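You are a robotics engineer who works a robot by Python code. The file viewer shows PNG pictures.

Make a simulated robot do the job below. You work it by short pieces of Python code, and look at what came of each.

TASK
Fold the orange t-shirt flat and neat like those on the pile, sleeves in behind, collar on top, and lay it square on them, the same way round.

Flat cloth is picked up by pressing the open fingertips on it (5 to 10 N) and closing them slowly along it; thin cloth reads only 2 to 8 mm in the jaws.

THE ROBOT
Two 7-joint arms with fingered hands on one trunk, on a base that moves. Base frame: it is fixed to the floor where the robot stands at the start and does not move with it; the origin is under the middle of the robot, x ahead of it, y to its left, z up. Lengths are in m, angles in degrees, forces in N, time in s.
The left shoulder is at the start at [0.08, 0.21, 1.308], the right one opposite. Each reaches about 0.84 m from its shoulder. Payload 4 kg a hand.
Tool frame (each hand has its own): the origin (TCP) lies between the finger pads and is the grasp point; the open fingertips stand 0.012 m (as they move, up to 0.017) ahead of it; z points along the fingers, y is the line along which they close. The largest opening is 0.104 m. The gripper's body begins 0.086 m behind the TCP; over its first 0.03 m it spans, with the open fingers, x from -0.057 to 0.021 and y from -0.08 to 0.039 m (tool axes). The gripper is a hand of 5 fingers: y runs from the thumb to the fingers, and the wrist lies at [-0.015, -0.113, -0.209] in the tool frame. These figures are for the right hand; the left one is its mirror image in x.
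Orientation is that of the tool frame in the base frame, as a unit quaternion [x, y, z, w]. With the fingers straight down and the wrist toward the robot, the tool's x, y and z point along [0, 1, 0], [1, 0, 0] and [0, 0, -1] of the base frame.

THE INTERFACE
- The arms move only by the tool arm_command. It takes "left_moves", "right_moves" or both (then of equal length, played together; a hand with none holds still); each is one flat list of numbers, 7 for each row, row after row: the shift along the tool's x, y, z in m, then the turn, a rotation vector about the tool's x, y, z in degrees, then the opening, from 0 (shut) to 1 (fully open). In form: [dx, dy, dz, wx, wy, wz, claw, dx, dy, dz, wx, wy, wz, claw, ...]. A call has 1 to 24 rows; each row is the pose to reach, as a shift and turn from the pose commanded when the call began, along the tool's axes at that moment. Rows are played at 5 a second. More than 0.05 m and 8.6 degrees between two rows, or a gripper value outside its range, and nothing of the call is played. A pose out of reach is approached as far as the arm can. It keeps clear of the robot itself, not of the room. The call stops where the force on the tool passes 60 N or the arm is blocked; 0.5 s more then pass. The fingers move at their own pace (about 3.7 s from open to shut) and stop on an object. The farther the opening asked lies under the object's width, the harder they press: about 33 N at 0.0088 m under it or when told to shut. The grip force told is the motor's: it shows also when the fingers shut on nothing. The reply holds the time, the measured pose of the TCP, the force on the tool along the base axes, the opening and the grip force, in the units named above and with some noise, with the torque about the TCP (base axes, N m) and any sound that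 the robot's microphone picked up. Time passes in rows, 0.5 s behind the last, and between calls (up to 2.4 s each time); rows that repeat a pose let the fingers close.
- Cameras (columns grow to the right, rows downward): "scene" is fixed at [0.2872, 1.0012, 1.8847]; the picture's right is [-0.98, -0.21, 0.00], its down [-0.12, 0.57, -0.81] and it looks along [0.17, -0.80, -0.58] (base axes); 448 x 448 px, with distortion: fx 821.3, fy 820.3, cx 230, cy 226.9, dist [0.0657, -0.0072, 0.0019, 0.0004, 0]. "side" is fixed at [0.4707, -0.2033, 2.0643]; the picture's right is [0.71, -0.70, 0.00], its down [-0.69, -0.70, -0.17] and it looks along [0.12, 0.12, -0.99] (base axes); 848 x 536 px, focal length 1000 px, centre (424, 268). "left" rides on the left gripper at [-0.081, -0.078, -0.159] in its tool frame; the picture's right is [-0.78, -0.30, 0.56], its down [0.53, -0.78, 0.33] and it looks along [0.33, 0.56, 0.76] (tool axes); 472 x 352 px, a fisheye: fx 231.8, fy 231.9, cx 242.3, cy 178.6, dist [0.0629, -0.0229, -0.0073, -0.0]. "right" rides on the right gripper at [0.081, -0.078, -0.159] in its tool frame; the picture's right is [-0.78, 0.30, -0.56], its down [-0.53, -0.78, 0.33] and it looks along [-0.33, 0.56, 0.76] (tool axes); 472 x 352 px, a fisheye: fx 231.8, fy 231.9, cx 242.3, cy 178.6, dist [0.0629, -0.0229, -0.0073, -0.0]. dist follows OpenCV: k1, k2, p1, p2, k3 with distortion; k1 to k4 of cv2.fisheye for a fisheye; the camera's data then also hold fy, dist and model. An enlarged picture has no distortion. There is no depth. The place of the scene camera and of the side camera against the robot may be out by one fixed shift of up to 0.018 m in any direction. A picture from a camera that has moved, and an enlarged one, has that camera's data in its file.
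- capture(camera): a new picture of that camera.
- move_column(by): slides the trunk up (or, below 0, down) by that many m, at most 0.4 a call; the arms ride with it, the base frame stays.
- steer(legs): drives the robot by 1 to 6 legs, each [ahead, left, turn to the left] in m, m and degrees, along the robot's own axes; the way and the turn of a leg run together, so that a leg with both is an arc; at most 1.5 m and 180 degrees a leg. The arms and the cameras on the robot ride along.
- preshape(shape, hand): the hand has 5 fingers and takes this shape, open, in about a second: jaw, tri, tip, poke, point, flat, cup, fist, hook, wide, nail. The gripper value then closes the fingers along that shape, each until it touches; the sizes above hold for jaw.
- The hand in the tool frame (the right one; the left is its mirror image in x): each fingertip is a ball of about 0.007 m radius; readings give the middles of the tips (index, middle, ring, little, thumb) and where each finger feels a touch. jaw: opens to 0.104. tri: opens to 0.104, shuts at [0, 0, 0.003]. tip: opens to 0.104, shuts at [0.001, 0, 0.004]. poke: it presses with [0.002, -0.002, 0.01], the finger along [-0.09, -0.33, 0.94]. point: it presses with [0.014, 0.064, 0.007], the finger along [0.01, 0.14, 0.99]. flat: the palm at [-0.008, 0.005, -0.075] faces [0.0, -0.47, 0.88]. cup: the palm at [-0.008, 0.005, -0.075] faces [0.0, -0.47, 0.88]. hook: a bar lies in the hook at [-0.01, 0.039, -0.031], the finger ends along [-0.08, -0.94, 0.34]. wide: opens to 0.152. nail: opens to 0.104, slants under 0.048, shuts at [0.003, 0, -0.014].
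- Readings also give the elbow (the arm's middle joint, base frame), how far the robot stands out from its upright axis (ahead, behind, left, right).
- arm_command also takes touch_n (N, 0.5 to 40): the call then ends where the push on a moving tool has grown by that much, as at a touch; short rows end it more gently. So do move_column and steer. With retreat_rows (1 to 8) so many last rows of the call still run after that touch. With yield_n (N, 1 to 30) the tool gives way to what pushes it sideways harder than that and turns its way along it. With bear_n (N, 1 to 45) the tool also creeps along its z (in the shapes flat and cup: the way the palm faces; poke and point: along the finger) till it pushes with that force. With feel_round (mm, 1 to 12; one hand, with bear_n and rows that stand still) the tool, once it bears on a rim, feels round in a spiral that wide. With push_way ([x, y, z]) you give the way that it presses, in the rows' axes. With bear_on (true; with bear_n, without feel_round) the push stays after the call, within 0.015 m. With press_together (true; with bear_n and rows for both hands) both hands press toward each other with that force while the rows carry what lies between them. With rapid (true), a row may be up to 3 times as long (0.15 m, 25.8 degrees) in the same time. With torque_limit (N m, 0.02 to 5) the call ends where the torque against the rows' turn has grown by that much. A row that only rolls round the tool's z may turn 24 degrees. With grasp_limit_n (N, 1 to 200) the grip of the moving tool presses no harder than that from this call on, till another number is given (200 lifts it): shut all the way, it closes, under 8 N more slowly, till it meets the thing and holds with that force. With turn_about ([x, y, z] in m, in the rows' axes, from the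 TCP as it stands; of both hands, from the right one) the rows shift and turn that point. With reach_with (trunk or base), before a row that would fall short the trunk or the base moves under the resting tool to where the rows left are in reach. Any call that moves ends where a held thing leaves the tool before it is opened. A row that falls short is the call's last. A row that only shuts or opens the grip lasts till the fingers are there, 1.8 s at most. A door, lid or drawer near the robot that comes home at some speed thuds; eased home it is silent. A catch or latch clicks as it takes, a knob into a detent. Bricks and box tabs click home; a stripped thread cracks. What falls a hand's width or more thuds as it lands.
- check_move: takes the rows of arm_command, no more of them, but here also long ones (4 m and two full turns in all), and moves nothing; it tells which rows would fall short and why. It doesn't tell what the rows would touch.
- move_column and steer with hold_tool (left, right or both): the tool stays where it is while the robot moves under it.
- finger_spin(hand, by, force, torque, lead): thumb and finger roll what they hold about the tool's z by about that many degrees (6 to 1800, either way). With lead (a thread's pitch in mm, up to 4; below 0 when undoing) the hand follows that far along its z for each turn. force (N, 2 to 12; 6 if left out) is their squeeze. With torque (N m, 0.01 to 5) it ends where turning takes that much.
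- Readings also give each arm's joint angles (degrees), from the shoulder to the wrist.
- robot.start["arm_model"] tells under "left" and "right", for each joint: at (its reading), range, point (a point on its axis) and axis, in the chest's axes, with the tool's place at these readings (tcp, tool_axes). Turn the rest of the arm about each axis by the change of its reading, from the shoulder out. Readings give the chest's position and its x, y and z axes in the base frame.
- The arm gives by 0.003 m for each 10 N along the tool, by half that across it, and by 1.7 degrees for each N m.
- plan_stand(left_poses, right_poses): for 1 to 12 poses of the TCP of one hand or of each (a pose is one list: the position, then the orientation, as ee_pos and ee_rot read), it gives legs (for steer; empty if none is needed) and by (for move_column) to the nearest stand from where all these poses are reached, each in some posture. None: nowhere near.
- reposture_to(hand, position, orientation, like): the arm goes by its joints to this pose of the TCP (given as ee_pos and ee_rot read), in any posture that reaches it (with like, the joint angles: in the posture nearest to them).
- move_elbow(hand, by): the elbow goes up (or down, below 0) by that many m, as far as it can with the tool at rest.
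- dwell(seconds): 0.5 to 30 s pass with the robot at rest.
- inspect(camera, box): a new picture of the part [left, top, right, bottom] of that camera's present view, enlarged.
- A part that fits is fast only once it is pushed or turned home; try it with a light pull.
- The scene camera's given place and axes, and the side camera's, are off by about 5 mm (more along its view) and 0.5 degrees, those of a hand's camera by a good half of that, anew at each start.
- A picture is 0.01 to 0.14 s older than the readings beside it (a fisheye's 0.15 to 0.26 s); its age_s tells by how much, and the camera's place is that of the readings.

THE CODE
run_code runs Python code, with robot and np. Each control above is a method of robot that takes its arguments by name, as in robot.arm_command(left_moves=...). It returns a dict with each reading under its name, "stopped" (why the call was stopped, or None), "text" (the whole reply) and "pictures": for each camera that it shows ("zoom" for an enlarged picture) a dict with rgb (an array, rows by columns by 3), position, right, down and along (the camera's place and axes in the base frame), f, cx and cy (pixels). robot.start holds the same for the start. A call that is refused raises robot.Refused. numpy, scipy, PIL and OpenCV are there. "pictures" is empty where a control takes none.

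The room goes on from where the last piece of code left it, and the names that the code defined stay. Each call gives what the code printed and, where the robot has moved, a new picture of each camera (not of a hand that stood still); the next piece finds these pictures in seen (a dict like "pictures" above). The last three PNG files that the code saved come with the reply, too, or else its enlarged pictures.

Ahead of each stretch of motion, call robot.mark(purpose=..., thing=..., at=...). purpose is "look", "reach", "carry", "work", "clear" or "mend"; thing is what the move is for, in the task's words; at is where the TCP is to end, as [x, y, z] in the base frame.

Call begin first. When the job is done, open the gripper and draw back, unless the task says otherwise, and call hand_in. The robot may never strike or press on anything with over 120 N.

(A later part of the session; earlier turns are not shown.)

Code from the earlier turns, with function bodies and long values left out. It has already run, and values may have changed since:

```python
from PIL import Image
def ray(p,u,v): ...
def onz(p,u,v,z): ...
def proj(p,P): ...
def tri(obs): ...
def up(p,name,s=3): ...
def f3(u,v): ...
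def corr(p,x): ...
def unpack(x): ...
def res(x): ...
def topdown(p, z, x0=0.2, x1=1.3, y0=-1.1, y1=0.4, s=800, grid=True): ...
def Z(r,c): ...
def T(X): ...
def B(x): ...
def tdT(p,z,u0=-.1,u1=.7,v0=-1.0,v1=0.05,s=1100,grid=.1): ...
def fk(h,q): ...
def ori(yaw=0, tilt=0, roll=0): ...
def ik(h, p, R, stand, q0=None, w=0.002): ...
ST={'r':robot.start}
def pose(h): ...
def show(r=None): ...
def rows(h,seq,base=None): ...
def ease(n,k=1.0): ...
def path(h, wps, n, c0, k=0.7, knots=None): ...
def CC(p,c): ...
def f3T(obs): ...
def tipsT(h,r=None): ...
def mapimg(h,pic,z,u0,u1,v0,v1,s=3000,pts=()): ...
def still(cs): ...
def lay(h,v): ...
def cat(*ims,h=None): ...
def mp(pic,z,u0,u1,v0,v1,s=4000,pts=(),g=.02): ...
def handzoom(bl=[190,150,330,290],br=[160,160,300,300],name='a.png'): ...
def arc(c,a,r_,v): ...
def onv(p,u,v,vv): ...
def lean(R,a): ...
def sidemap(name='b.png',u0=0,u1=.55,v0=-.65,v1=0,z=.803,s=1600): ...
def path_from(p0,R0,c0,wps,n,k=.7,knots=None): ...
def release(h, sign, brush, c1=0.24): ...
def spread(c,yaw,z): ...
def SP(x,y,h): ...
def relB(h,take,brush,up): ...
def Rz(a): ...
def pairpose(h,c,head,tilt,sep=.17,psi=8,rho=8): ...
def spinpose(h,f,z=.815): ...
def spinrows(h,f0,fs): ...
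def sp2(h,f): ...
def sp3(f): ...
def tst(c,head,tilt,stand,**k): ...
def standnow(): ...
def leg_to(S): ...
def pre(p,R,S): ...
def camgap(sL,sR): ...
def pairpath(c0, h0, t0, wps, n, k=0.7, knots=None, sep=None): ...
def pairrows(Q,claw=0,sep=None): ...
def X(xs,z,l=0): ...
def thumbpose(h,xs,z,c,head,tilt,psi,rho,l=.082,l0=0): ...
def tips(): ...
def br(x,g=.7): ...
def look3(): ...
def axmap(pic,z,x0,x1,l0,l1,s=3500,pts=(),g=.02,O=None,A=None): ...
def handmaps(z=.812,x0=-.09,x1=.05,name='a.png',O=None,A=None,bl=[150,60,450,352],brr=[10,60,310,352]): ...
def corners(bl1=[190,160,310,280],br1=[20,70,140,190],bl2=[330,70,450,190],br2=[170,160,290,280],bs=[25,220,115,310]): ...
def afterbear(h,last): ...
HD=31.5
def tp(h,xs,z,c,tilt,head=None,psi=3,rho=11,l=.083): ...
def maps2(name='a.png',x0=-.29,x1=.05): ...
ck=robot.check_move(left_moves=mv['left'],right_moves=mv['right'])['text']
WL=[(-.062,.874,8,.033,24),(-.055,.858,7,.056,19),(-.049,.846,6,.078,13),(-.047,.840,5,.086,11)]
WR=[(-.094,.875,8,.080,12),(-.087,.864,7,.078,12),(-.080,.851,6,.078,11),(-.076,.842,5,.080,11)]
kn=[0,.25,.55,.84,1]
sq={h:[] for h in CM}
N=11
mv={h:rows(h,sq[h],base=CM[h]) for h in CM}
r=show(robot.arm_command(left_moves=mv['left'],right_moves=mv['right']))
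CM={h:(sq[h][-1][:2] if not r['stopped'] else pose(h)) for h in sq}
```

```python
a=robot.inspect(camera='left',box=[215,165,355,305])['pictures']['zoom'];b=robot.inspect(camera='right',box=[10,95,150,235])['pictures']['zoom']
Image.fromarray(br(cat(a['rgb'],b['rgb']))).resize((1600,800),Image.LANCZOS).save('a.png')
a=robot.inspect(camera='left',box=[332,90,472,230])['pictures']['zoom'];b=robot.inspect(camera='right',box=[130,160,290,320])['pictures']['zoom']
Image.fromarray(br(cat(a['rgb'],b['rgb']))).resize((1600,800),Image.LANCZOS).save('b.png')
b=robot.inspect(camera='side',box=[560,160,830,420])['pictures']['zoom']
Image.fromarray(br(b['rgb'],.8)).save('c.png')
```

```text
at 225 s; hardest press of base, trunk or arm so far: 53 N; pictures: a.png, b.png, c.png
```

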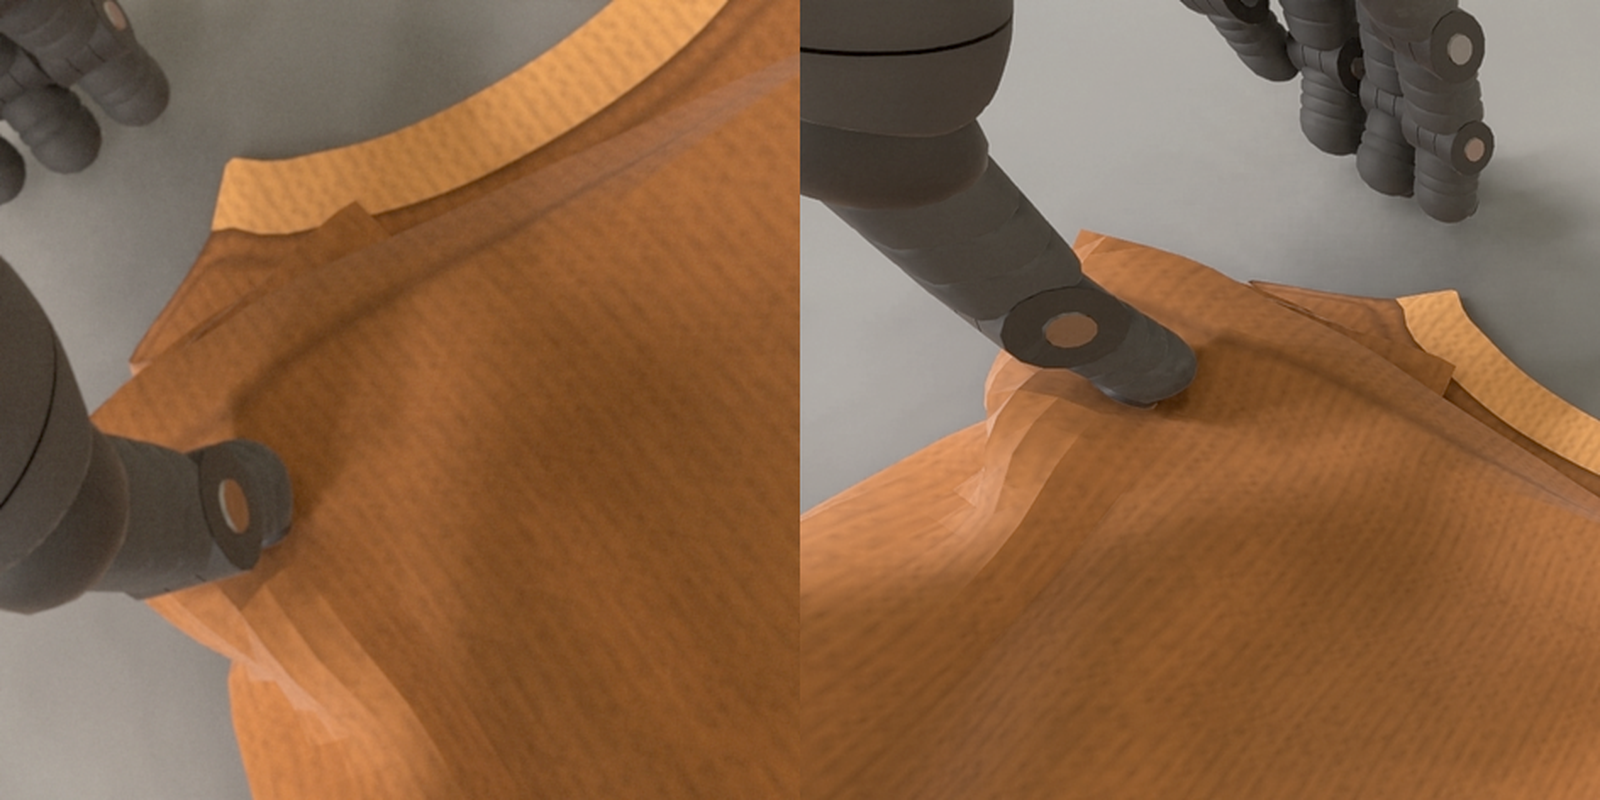

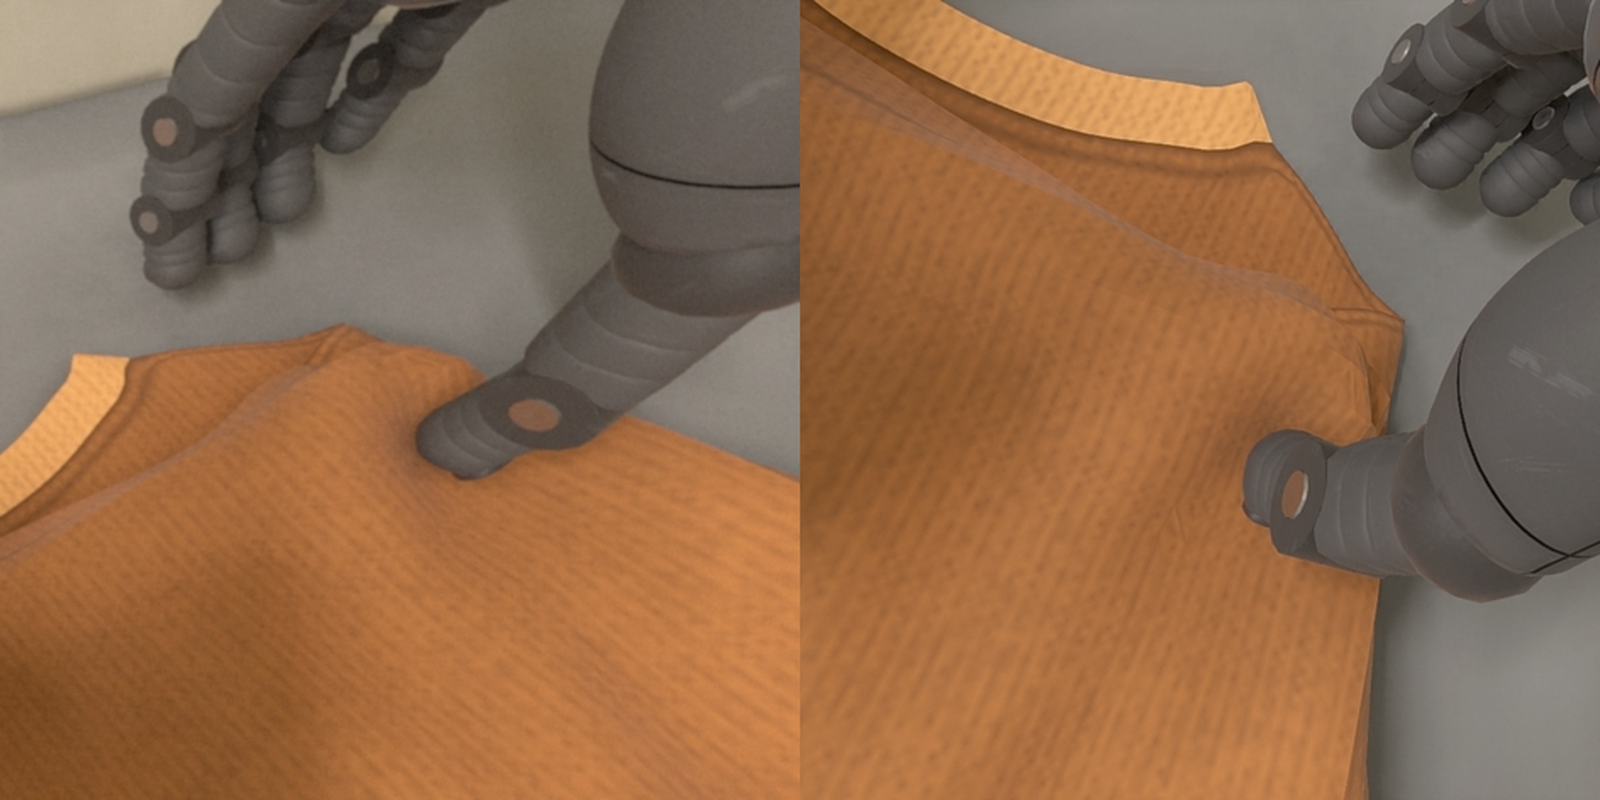

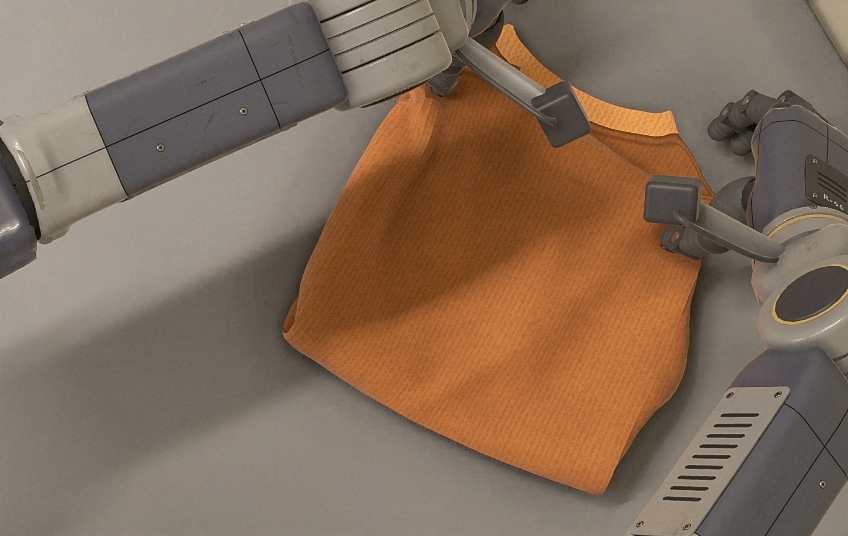

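```python
XT={'left':-.048,'right':-.061};LT={'left':.085,'right':.081}
sq={}
for h,x0 in(('left',-.042),('right',-.055)):
    sq[h]=[(*tp(h,x0+(XT[h]-x0)*f,z,.6,t,head=HD-1,l=LT[h]),.6) for f,z,t in((.3,.831,-2),(.8,.830,-2.5),(1,.825,-3),(1,.820,-3),(1,.818,-3))]
mv={h:rows(h,sq[h],base=CM[h]) for h in CM}
robot.mark(purpose='reach',thing='collar end of the orange t-shirt (all layers)',at=list(map(float,B(sq['left'][-1][0]))))
r=show(robot.arm_command(left_moves=mv['left'],right_moves=mv['right']));CM={h:(sq[h][-1][:2] if not r['stopped'] else pose(h)) for h in sq}
tips()
a,b=handmaps(z=.806)
corners2=lambda:None
a=robot.inspect(camera='left',box=[332,90,472,230])['pictures']['zoom'];b=robot.inspect(camera='right',box=[130,160,290,320])['pictures']['zoom']
Image.fromarray(br(cat(a['rgb'],b['rgb']))).resize((1600,800),Image.LANCZOS).save('b.png')
z=robot.inspect(camera='scene',box=[15,235,105,325])['pictures']['zoom']
Image.fromarray(br(z['rgb'])).resize((900,900),Image.LANCZOS).save('c.png')
```

```text
t 226.7 stopped None base [-0.149 -0.386] 10.0 chest z 1.3086
left [ 0.4294 -0.2595  0.8195] y [ 0.89  0.46 -0.06] z [ 0.04 -0.2  -0.98] F [ 3.3 -0.5  1.8] w 0.063 grip 0.0 q [-39.6, 31.4, 32.2, 55.9, -27.9, -49.6, 39.6] elb [ 0.01 -0.25  1.04]
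right [ 0.504  -0.4045  0.8171] y [ 0.83  0.55 -0.05] z [-0.15  0.13 -0.98] F [-0.  -1.6  3.7] w 0.0613 grip 0.2 q [16.8, 48.4, -52.1, 33.8, 62.0, -43.0, -22.3] elb [ 0.18 -0.62  1.1 ]
left x [ 0.028  0.029  0.031  0.033 -0.048] lat [0.074 0.09  0.107 0.123 0.085] z [0.8143 0.8113 0.8107 0.8199 0.8198]
right x [ 0.016  0.017  0.017  0.02  -0.061] lat [-0.072 -0.088 -0.106 -0.122 -0.08 ] z [0.8122 0.8088 0.81   0.8183 0.8162]
at 227 s; hardest press of base, trunk or arm so far: 53 N; pictures: scene, right, left, side, a.png, b.png, c.png
```

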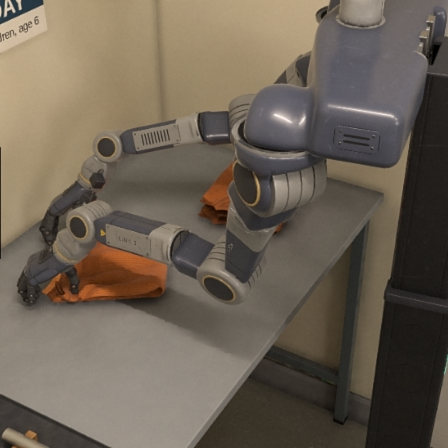

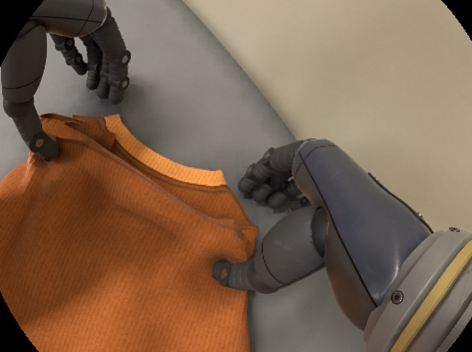

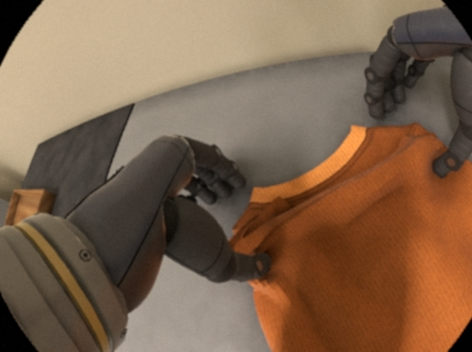

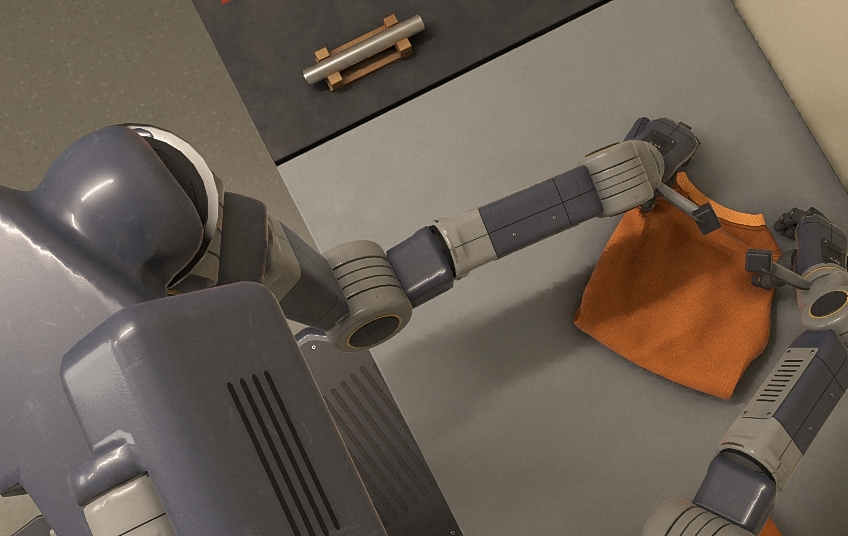

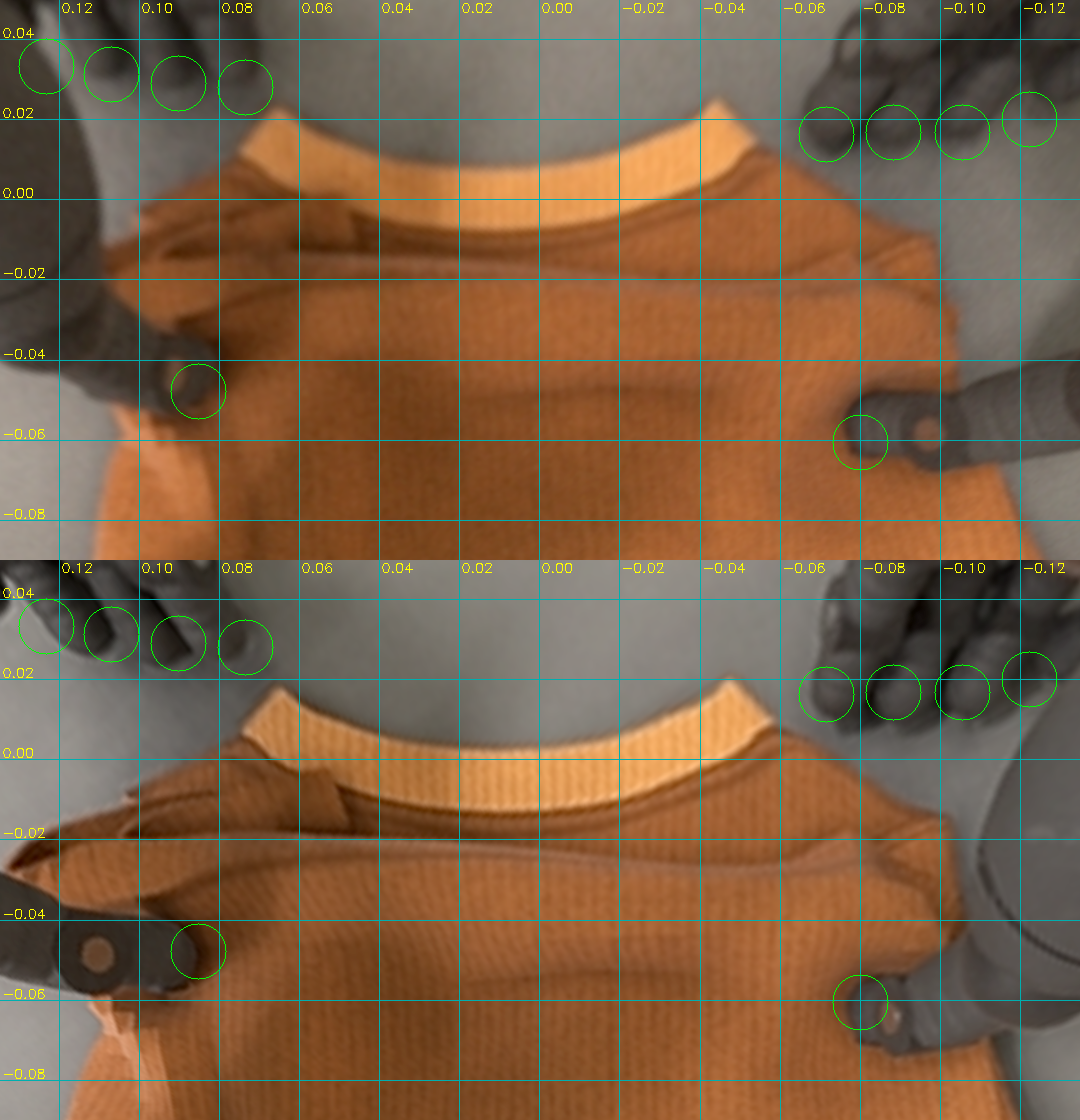

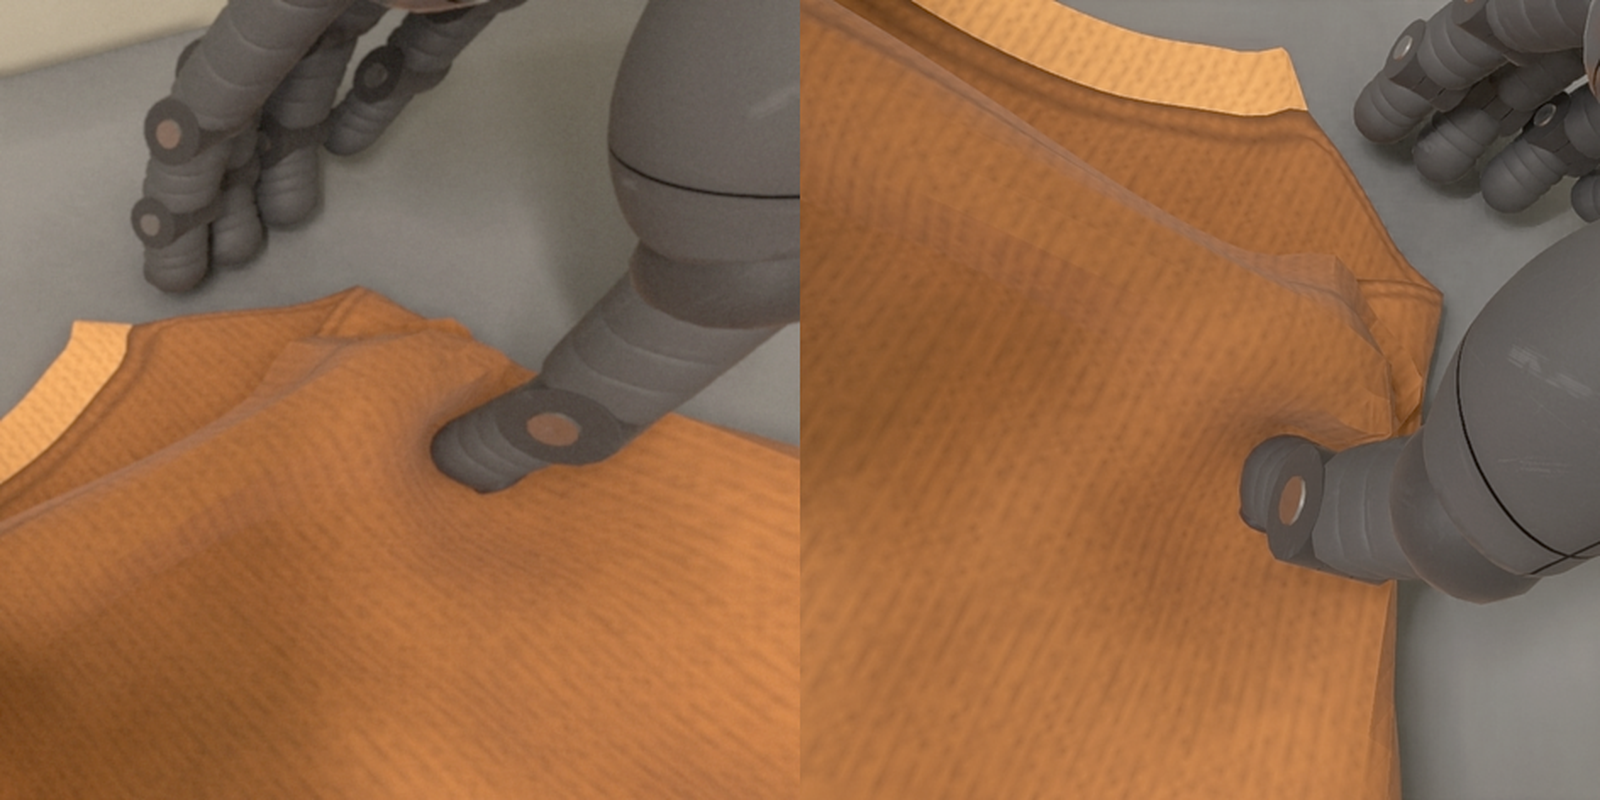

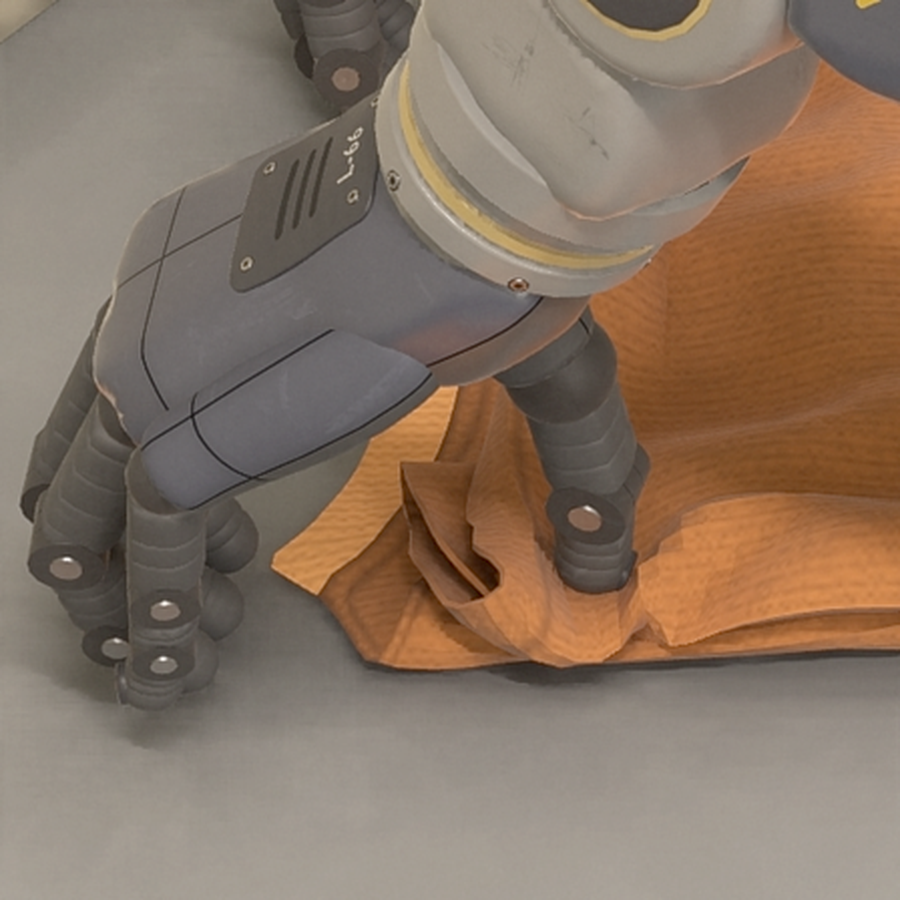

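```python
cs=[.6,.6,.6,.55,.5,.45,.4,.35,.3,.25,.2,.15,.1,.05,0,0,0]
sq={}
for h,t0,z in(('left',-5,.818),('right',-3,.818)):
    sq[h]=[(*tp(h,XT[h],z,max(c,.04),t0,head=HD-1,l=LT[h]),c) for c in cs]
mv={h:rows(h,sq[h],base=CM[h]) for h in CM}
robot.mark(purpose='reach',thing='collar end of the orange t-shirt (all layers)',at=list(map(float,B(sq['left'][-1][0]))))
r=show(robot.arm_command(left_moves=mv['left'],right_moves=mv['right'],bear_n=6))
CM={h:(afterbear(h,sq[h][-1]) if not r['stopped'] else pose(h)) for h in sq}
tips()
corners(bl1=[190,140,330,280],br1=[10,70,150,210],bl2=[332,70,472,210],br2=[160,140,300,280],bs=[25,235,115,325])
```

```text
t 230.6 stopped None base [-0.149 -0.386] 10.0 chest z 1.3087
left [ 0.4052 -0.2747  0.8133] y [ 0.89  0.46 -0.08] z [ 0.02 -0.21 -0.98] F [4.1 1.5 5.4] w 0.0087 grip 33.5 q [-43.2, 28.3, 32.1, 59.3, -27.0, -51.7, 42.4] elb [-0.01 -0.24  1.04]
right [ 0.4798 -0.4186  0.8157] y [ 0.83  0.55 -0.04] z [-0.14  0.14 -0.98] F [-1.3  0.9  9.7] w 0.0061 grip 33.3 q [23.6, 43.1, -54.0, 43.8, 57.1, -44.7, -19.5] elb [ 0.15 -0.64  1.08]
left x [-0.025 -0.027 -0.03  -0.025 -0.037] lat [0.074 0.092 0.109 0.126 0.078] z [0.8094 0.8067 0.8076 0.8159 0.8171]
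right x [-0.041 -0.036 -0.046 -0.041 -0.054] lat [-0.071 -0.09  -0.106 -0.123 -0.08 ] z [0.8129 0.8091 0.8104 0.8195 0.8166]
at 231 s; hardest press of base, trunk or arm so far: 53 N; pictures: scene, right, left, side, a.png, b.png, c.png
```

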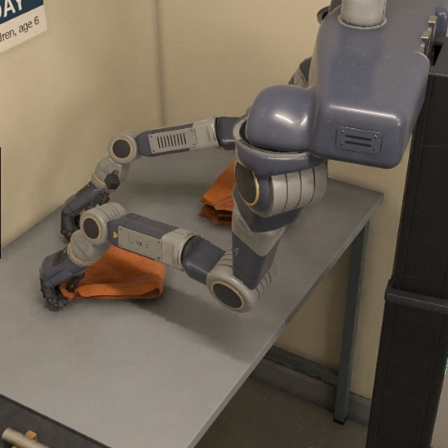

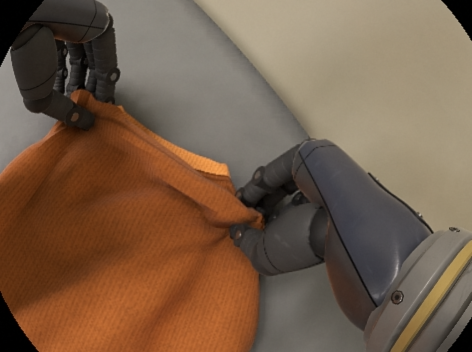

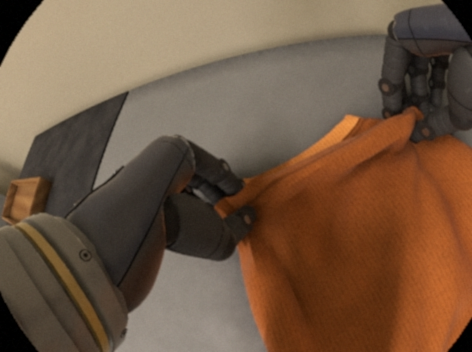

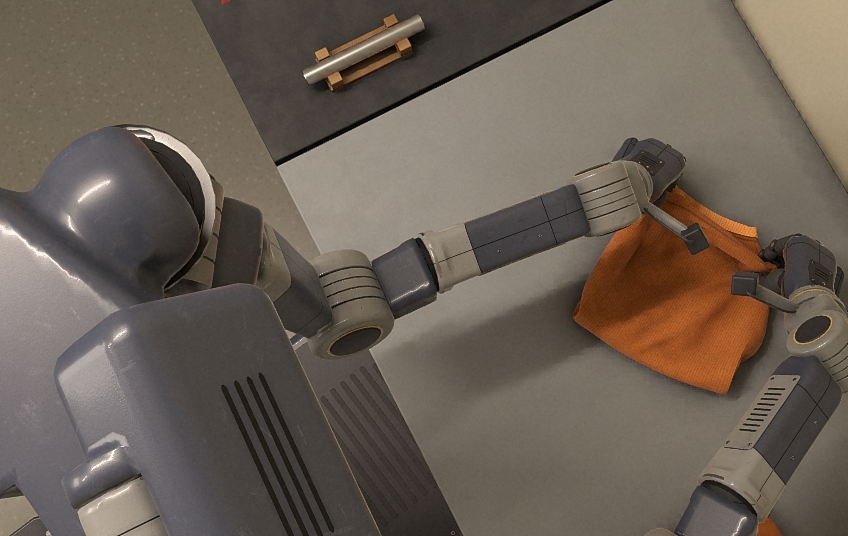

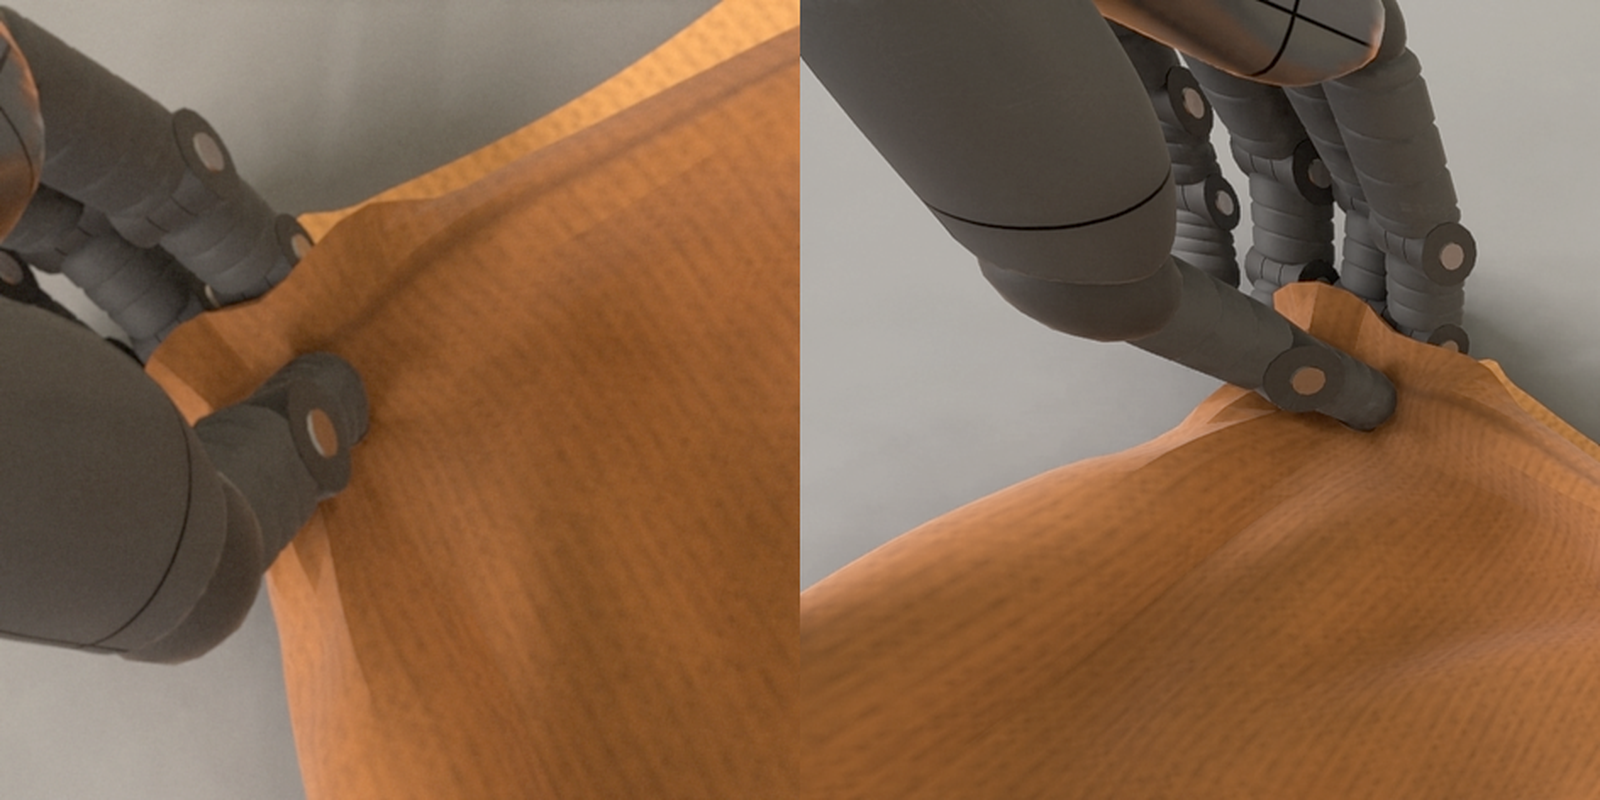

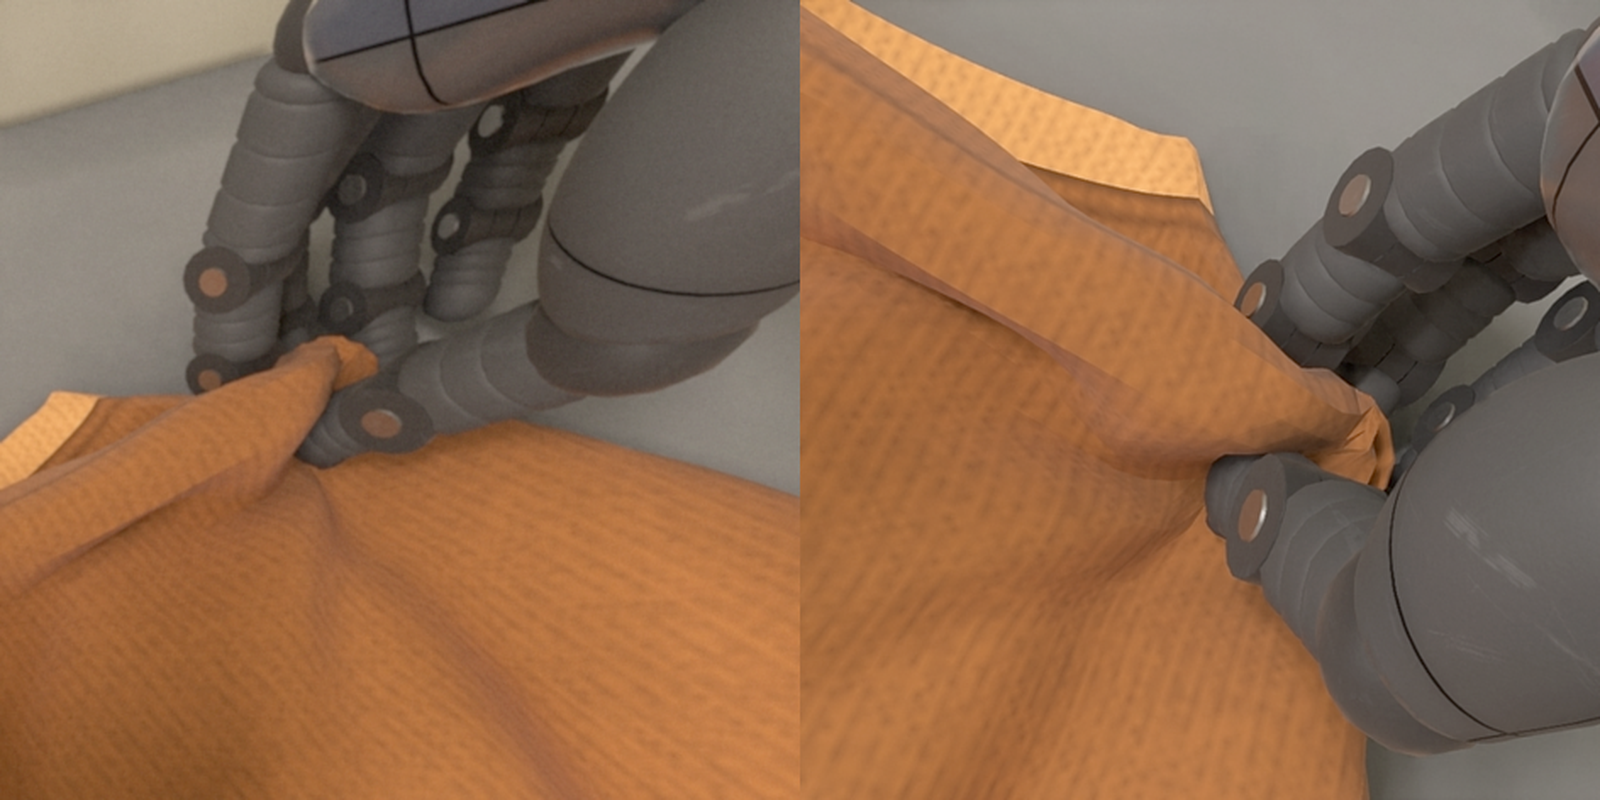

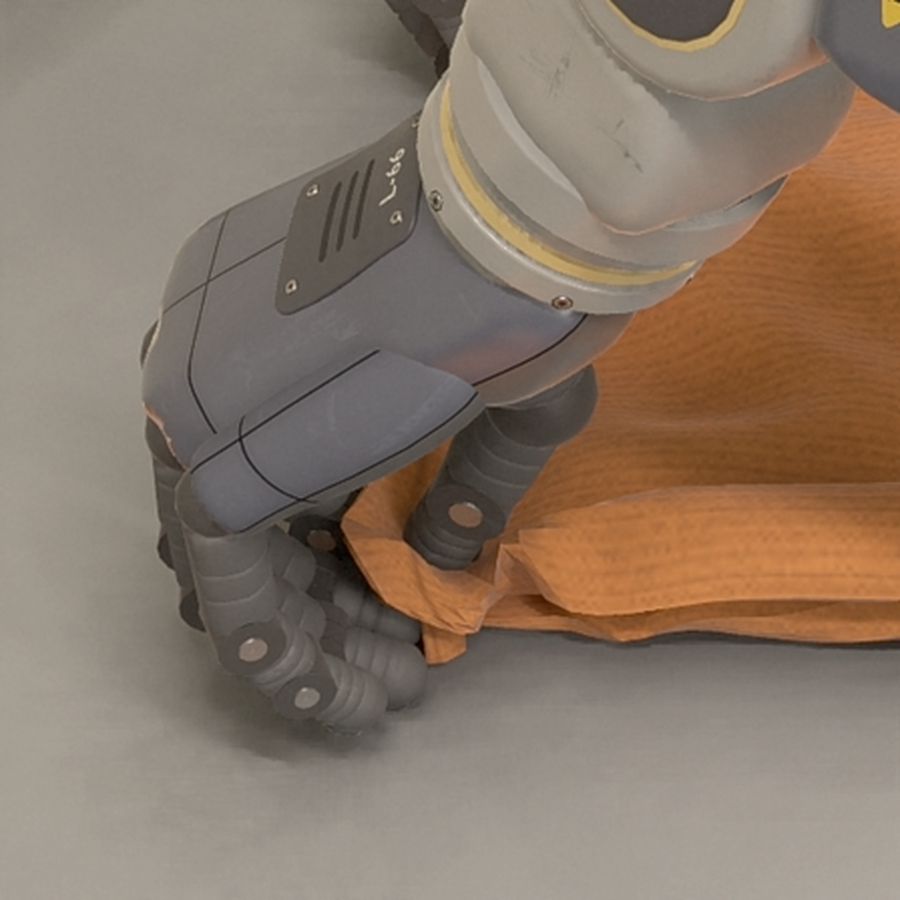

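```python
sq={}
for h,t in(('left',0),('right',1)):
    e=tp(h,XT[h]-.012,.862,.04,t,head=HD-1,l=LT[h])
    sq[h]=path_from(*CM[h],0,[(*e,0)],6,k=.8)
mv={h:rows(h,sq[h],base=CM[h]) for h in CM}
robot.mark(purpose='carry',thing='folded orange t-shirt',at=list(map(float,B(sq['left'][-1][0]))))
r=show(robot.arm_command(left_moves=mv['left'],right_moves=mv['right']));CM={h:(sq[h][-1][:2] if not r['stopped'] else pose(h)) for h in sq}
tips()
corners(bl1=[190,140,330,280],br1=[10,70,150,210],bl2=[332,70,472,210],br2=[160,140,300,280],bs=[25,205,155,335])
```

```text
t 232.6 stopped None base [-0.149 -0.387] 10.0 chest z 1.3085
left [ 0.3939 -0.2801  0.8621] y [ 0.89  0.46 -0.  ] z [ 0.08 -0.17 -0.98] F [ 4.1 -0.4 -3.7] w 0.0027 grip 14.5 q [-48.0, 24.2, 30.4, 72.4, -28.1, -58.5, 44.4] elb [-0.03 -0.24  1.03]
right [ 0.4691 -0.4271  0.862 ] y [0.84 0.55 0.02] z [-0.09  0.17 -0.98] F [-0.5 -1.2 -2.3] w 0.0 grip 32.6 q [32.0, 39.4, -54.9, 59.8, 50.9, -50.8, -14.4] elb [ 0.13 -0.66  1.07]
left x [-0.037 -0.043 -0.045 -0.041 -0.05 ] lat [0.076 0.095 0.111 0.127 0.079] z [0.8582 0.8568 0.8569 0.8662 0.8634]
right x [-0.055 -0.054 -0.062 -0.059 -0.068] lat [-0.07  -0.09  -0.108 -0.124 -0.08 ] z [0.8592 0.8542 0.8569 0.8653 0.8604]
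at 233 s; hardest press of base, trunk or arm so far: 53 N; pictures: scene, right, left, side, a.png, b.png, c.png
```

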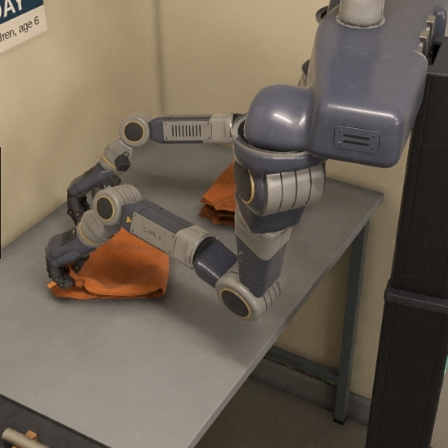

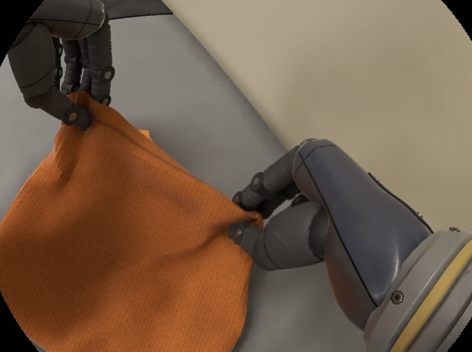

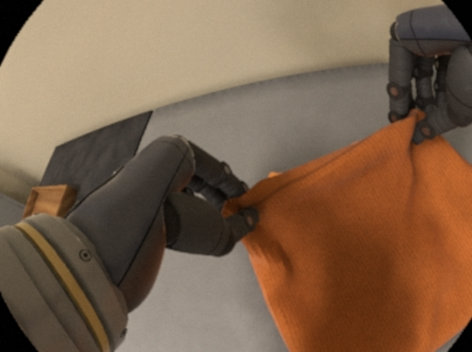

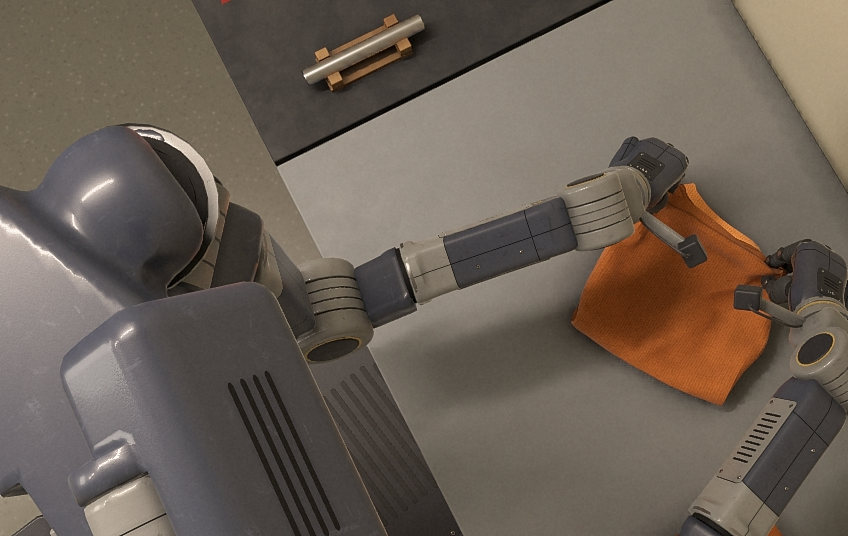

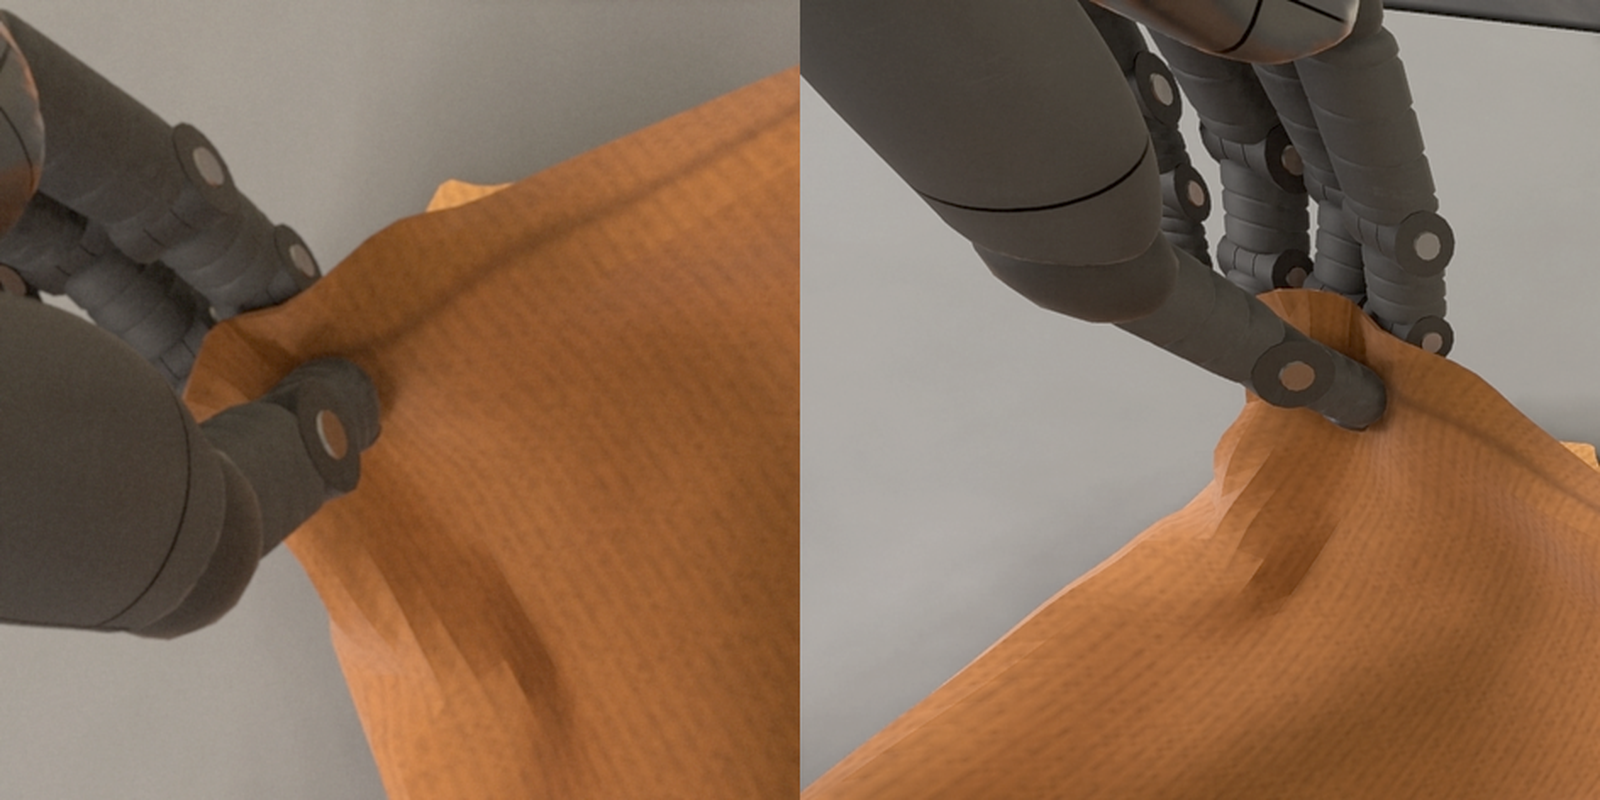

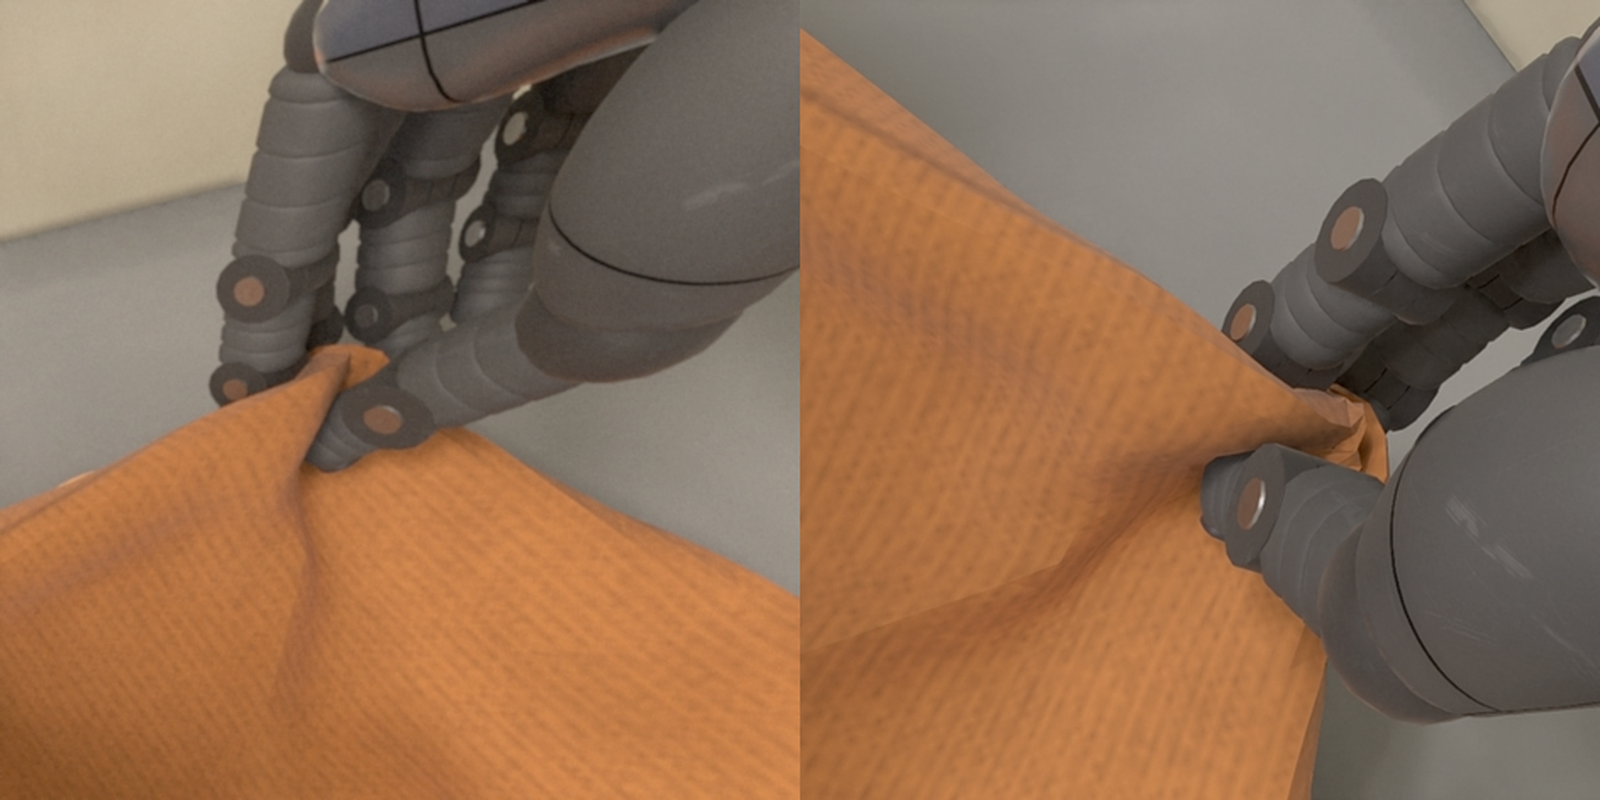

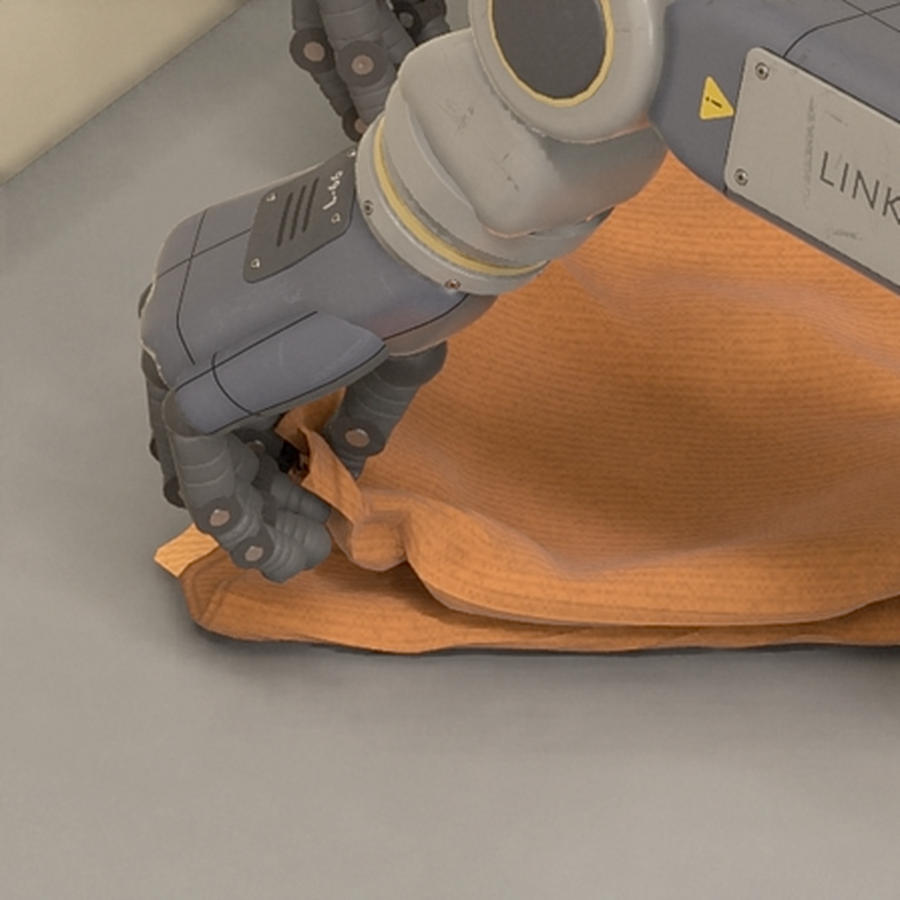

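```python
maps2()
b=robot.inspect(camera='side',box=[670,160,830,310])['pictures']['zoom']
Image.fromarray(br(b['rgb'],.8)).save('b.png')
print(ST['r']['text'][:700])
```

```text
time: 232.6
left_ee_pos: [0.8778, -0.1799, 0.8621]
left_ee_rot: [0.637, 0.765, -0.062, 0.072]
left_wrist_force: [3.8, -1.6, -3.7]
left_ft_torque: [0.08, 0.4, 0.01]
left_gripper_width: 0.0027
left_finger_force: 14.5
left_shape: jaw
left_fingertips: [[-0.0063, 0.0137, 0.0051], [0.0121, 0.0063, 0.003], [0.0274, 0.0036, 0.0], [0.0419, 0.0058, -0.0123], [-0.0055, 0.0007, -0.0003]]
left_joint angles: [-48.0, 24.2, 30.4, 72.4, -28.1, -58.5, 44.4]
left_elbow: [0.485, -0.018, 1.028]
right_ee_pos: [0.9067, -0.3425, 0.862]
right_ee_rot: [0.596, 0.797, 0.064, -0.073]
right_wrist_force: [-0.8, -1.0, -2.3]
right_ft_torque: [0.35, -0.19, -0.08]
right_gripper_width: 0.0
right_finger_force: 32.6
right_shape:
at 233 s; hardest press of base, trunk or arm so far: 53 N; pictures: a.png, c.png, b.png
```

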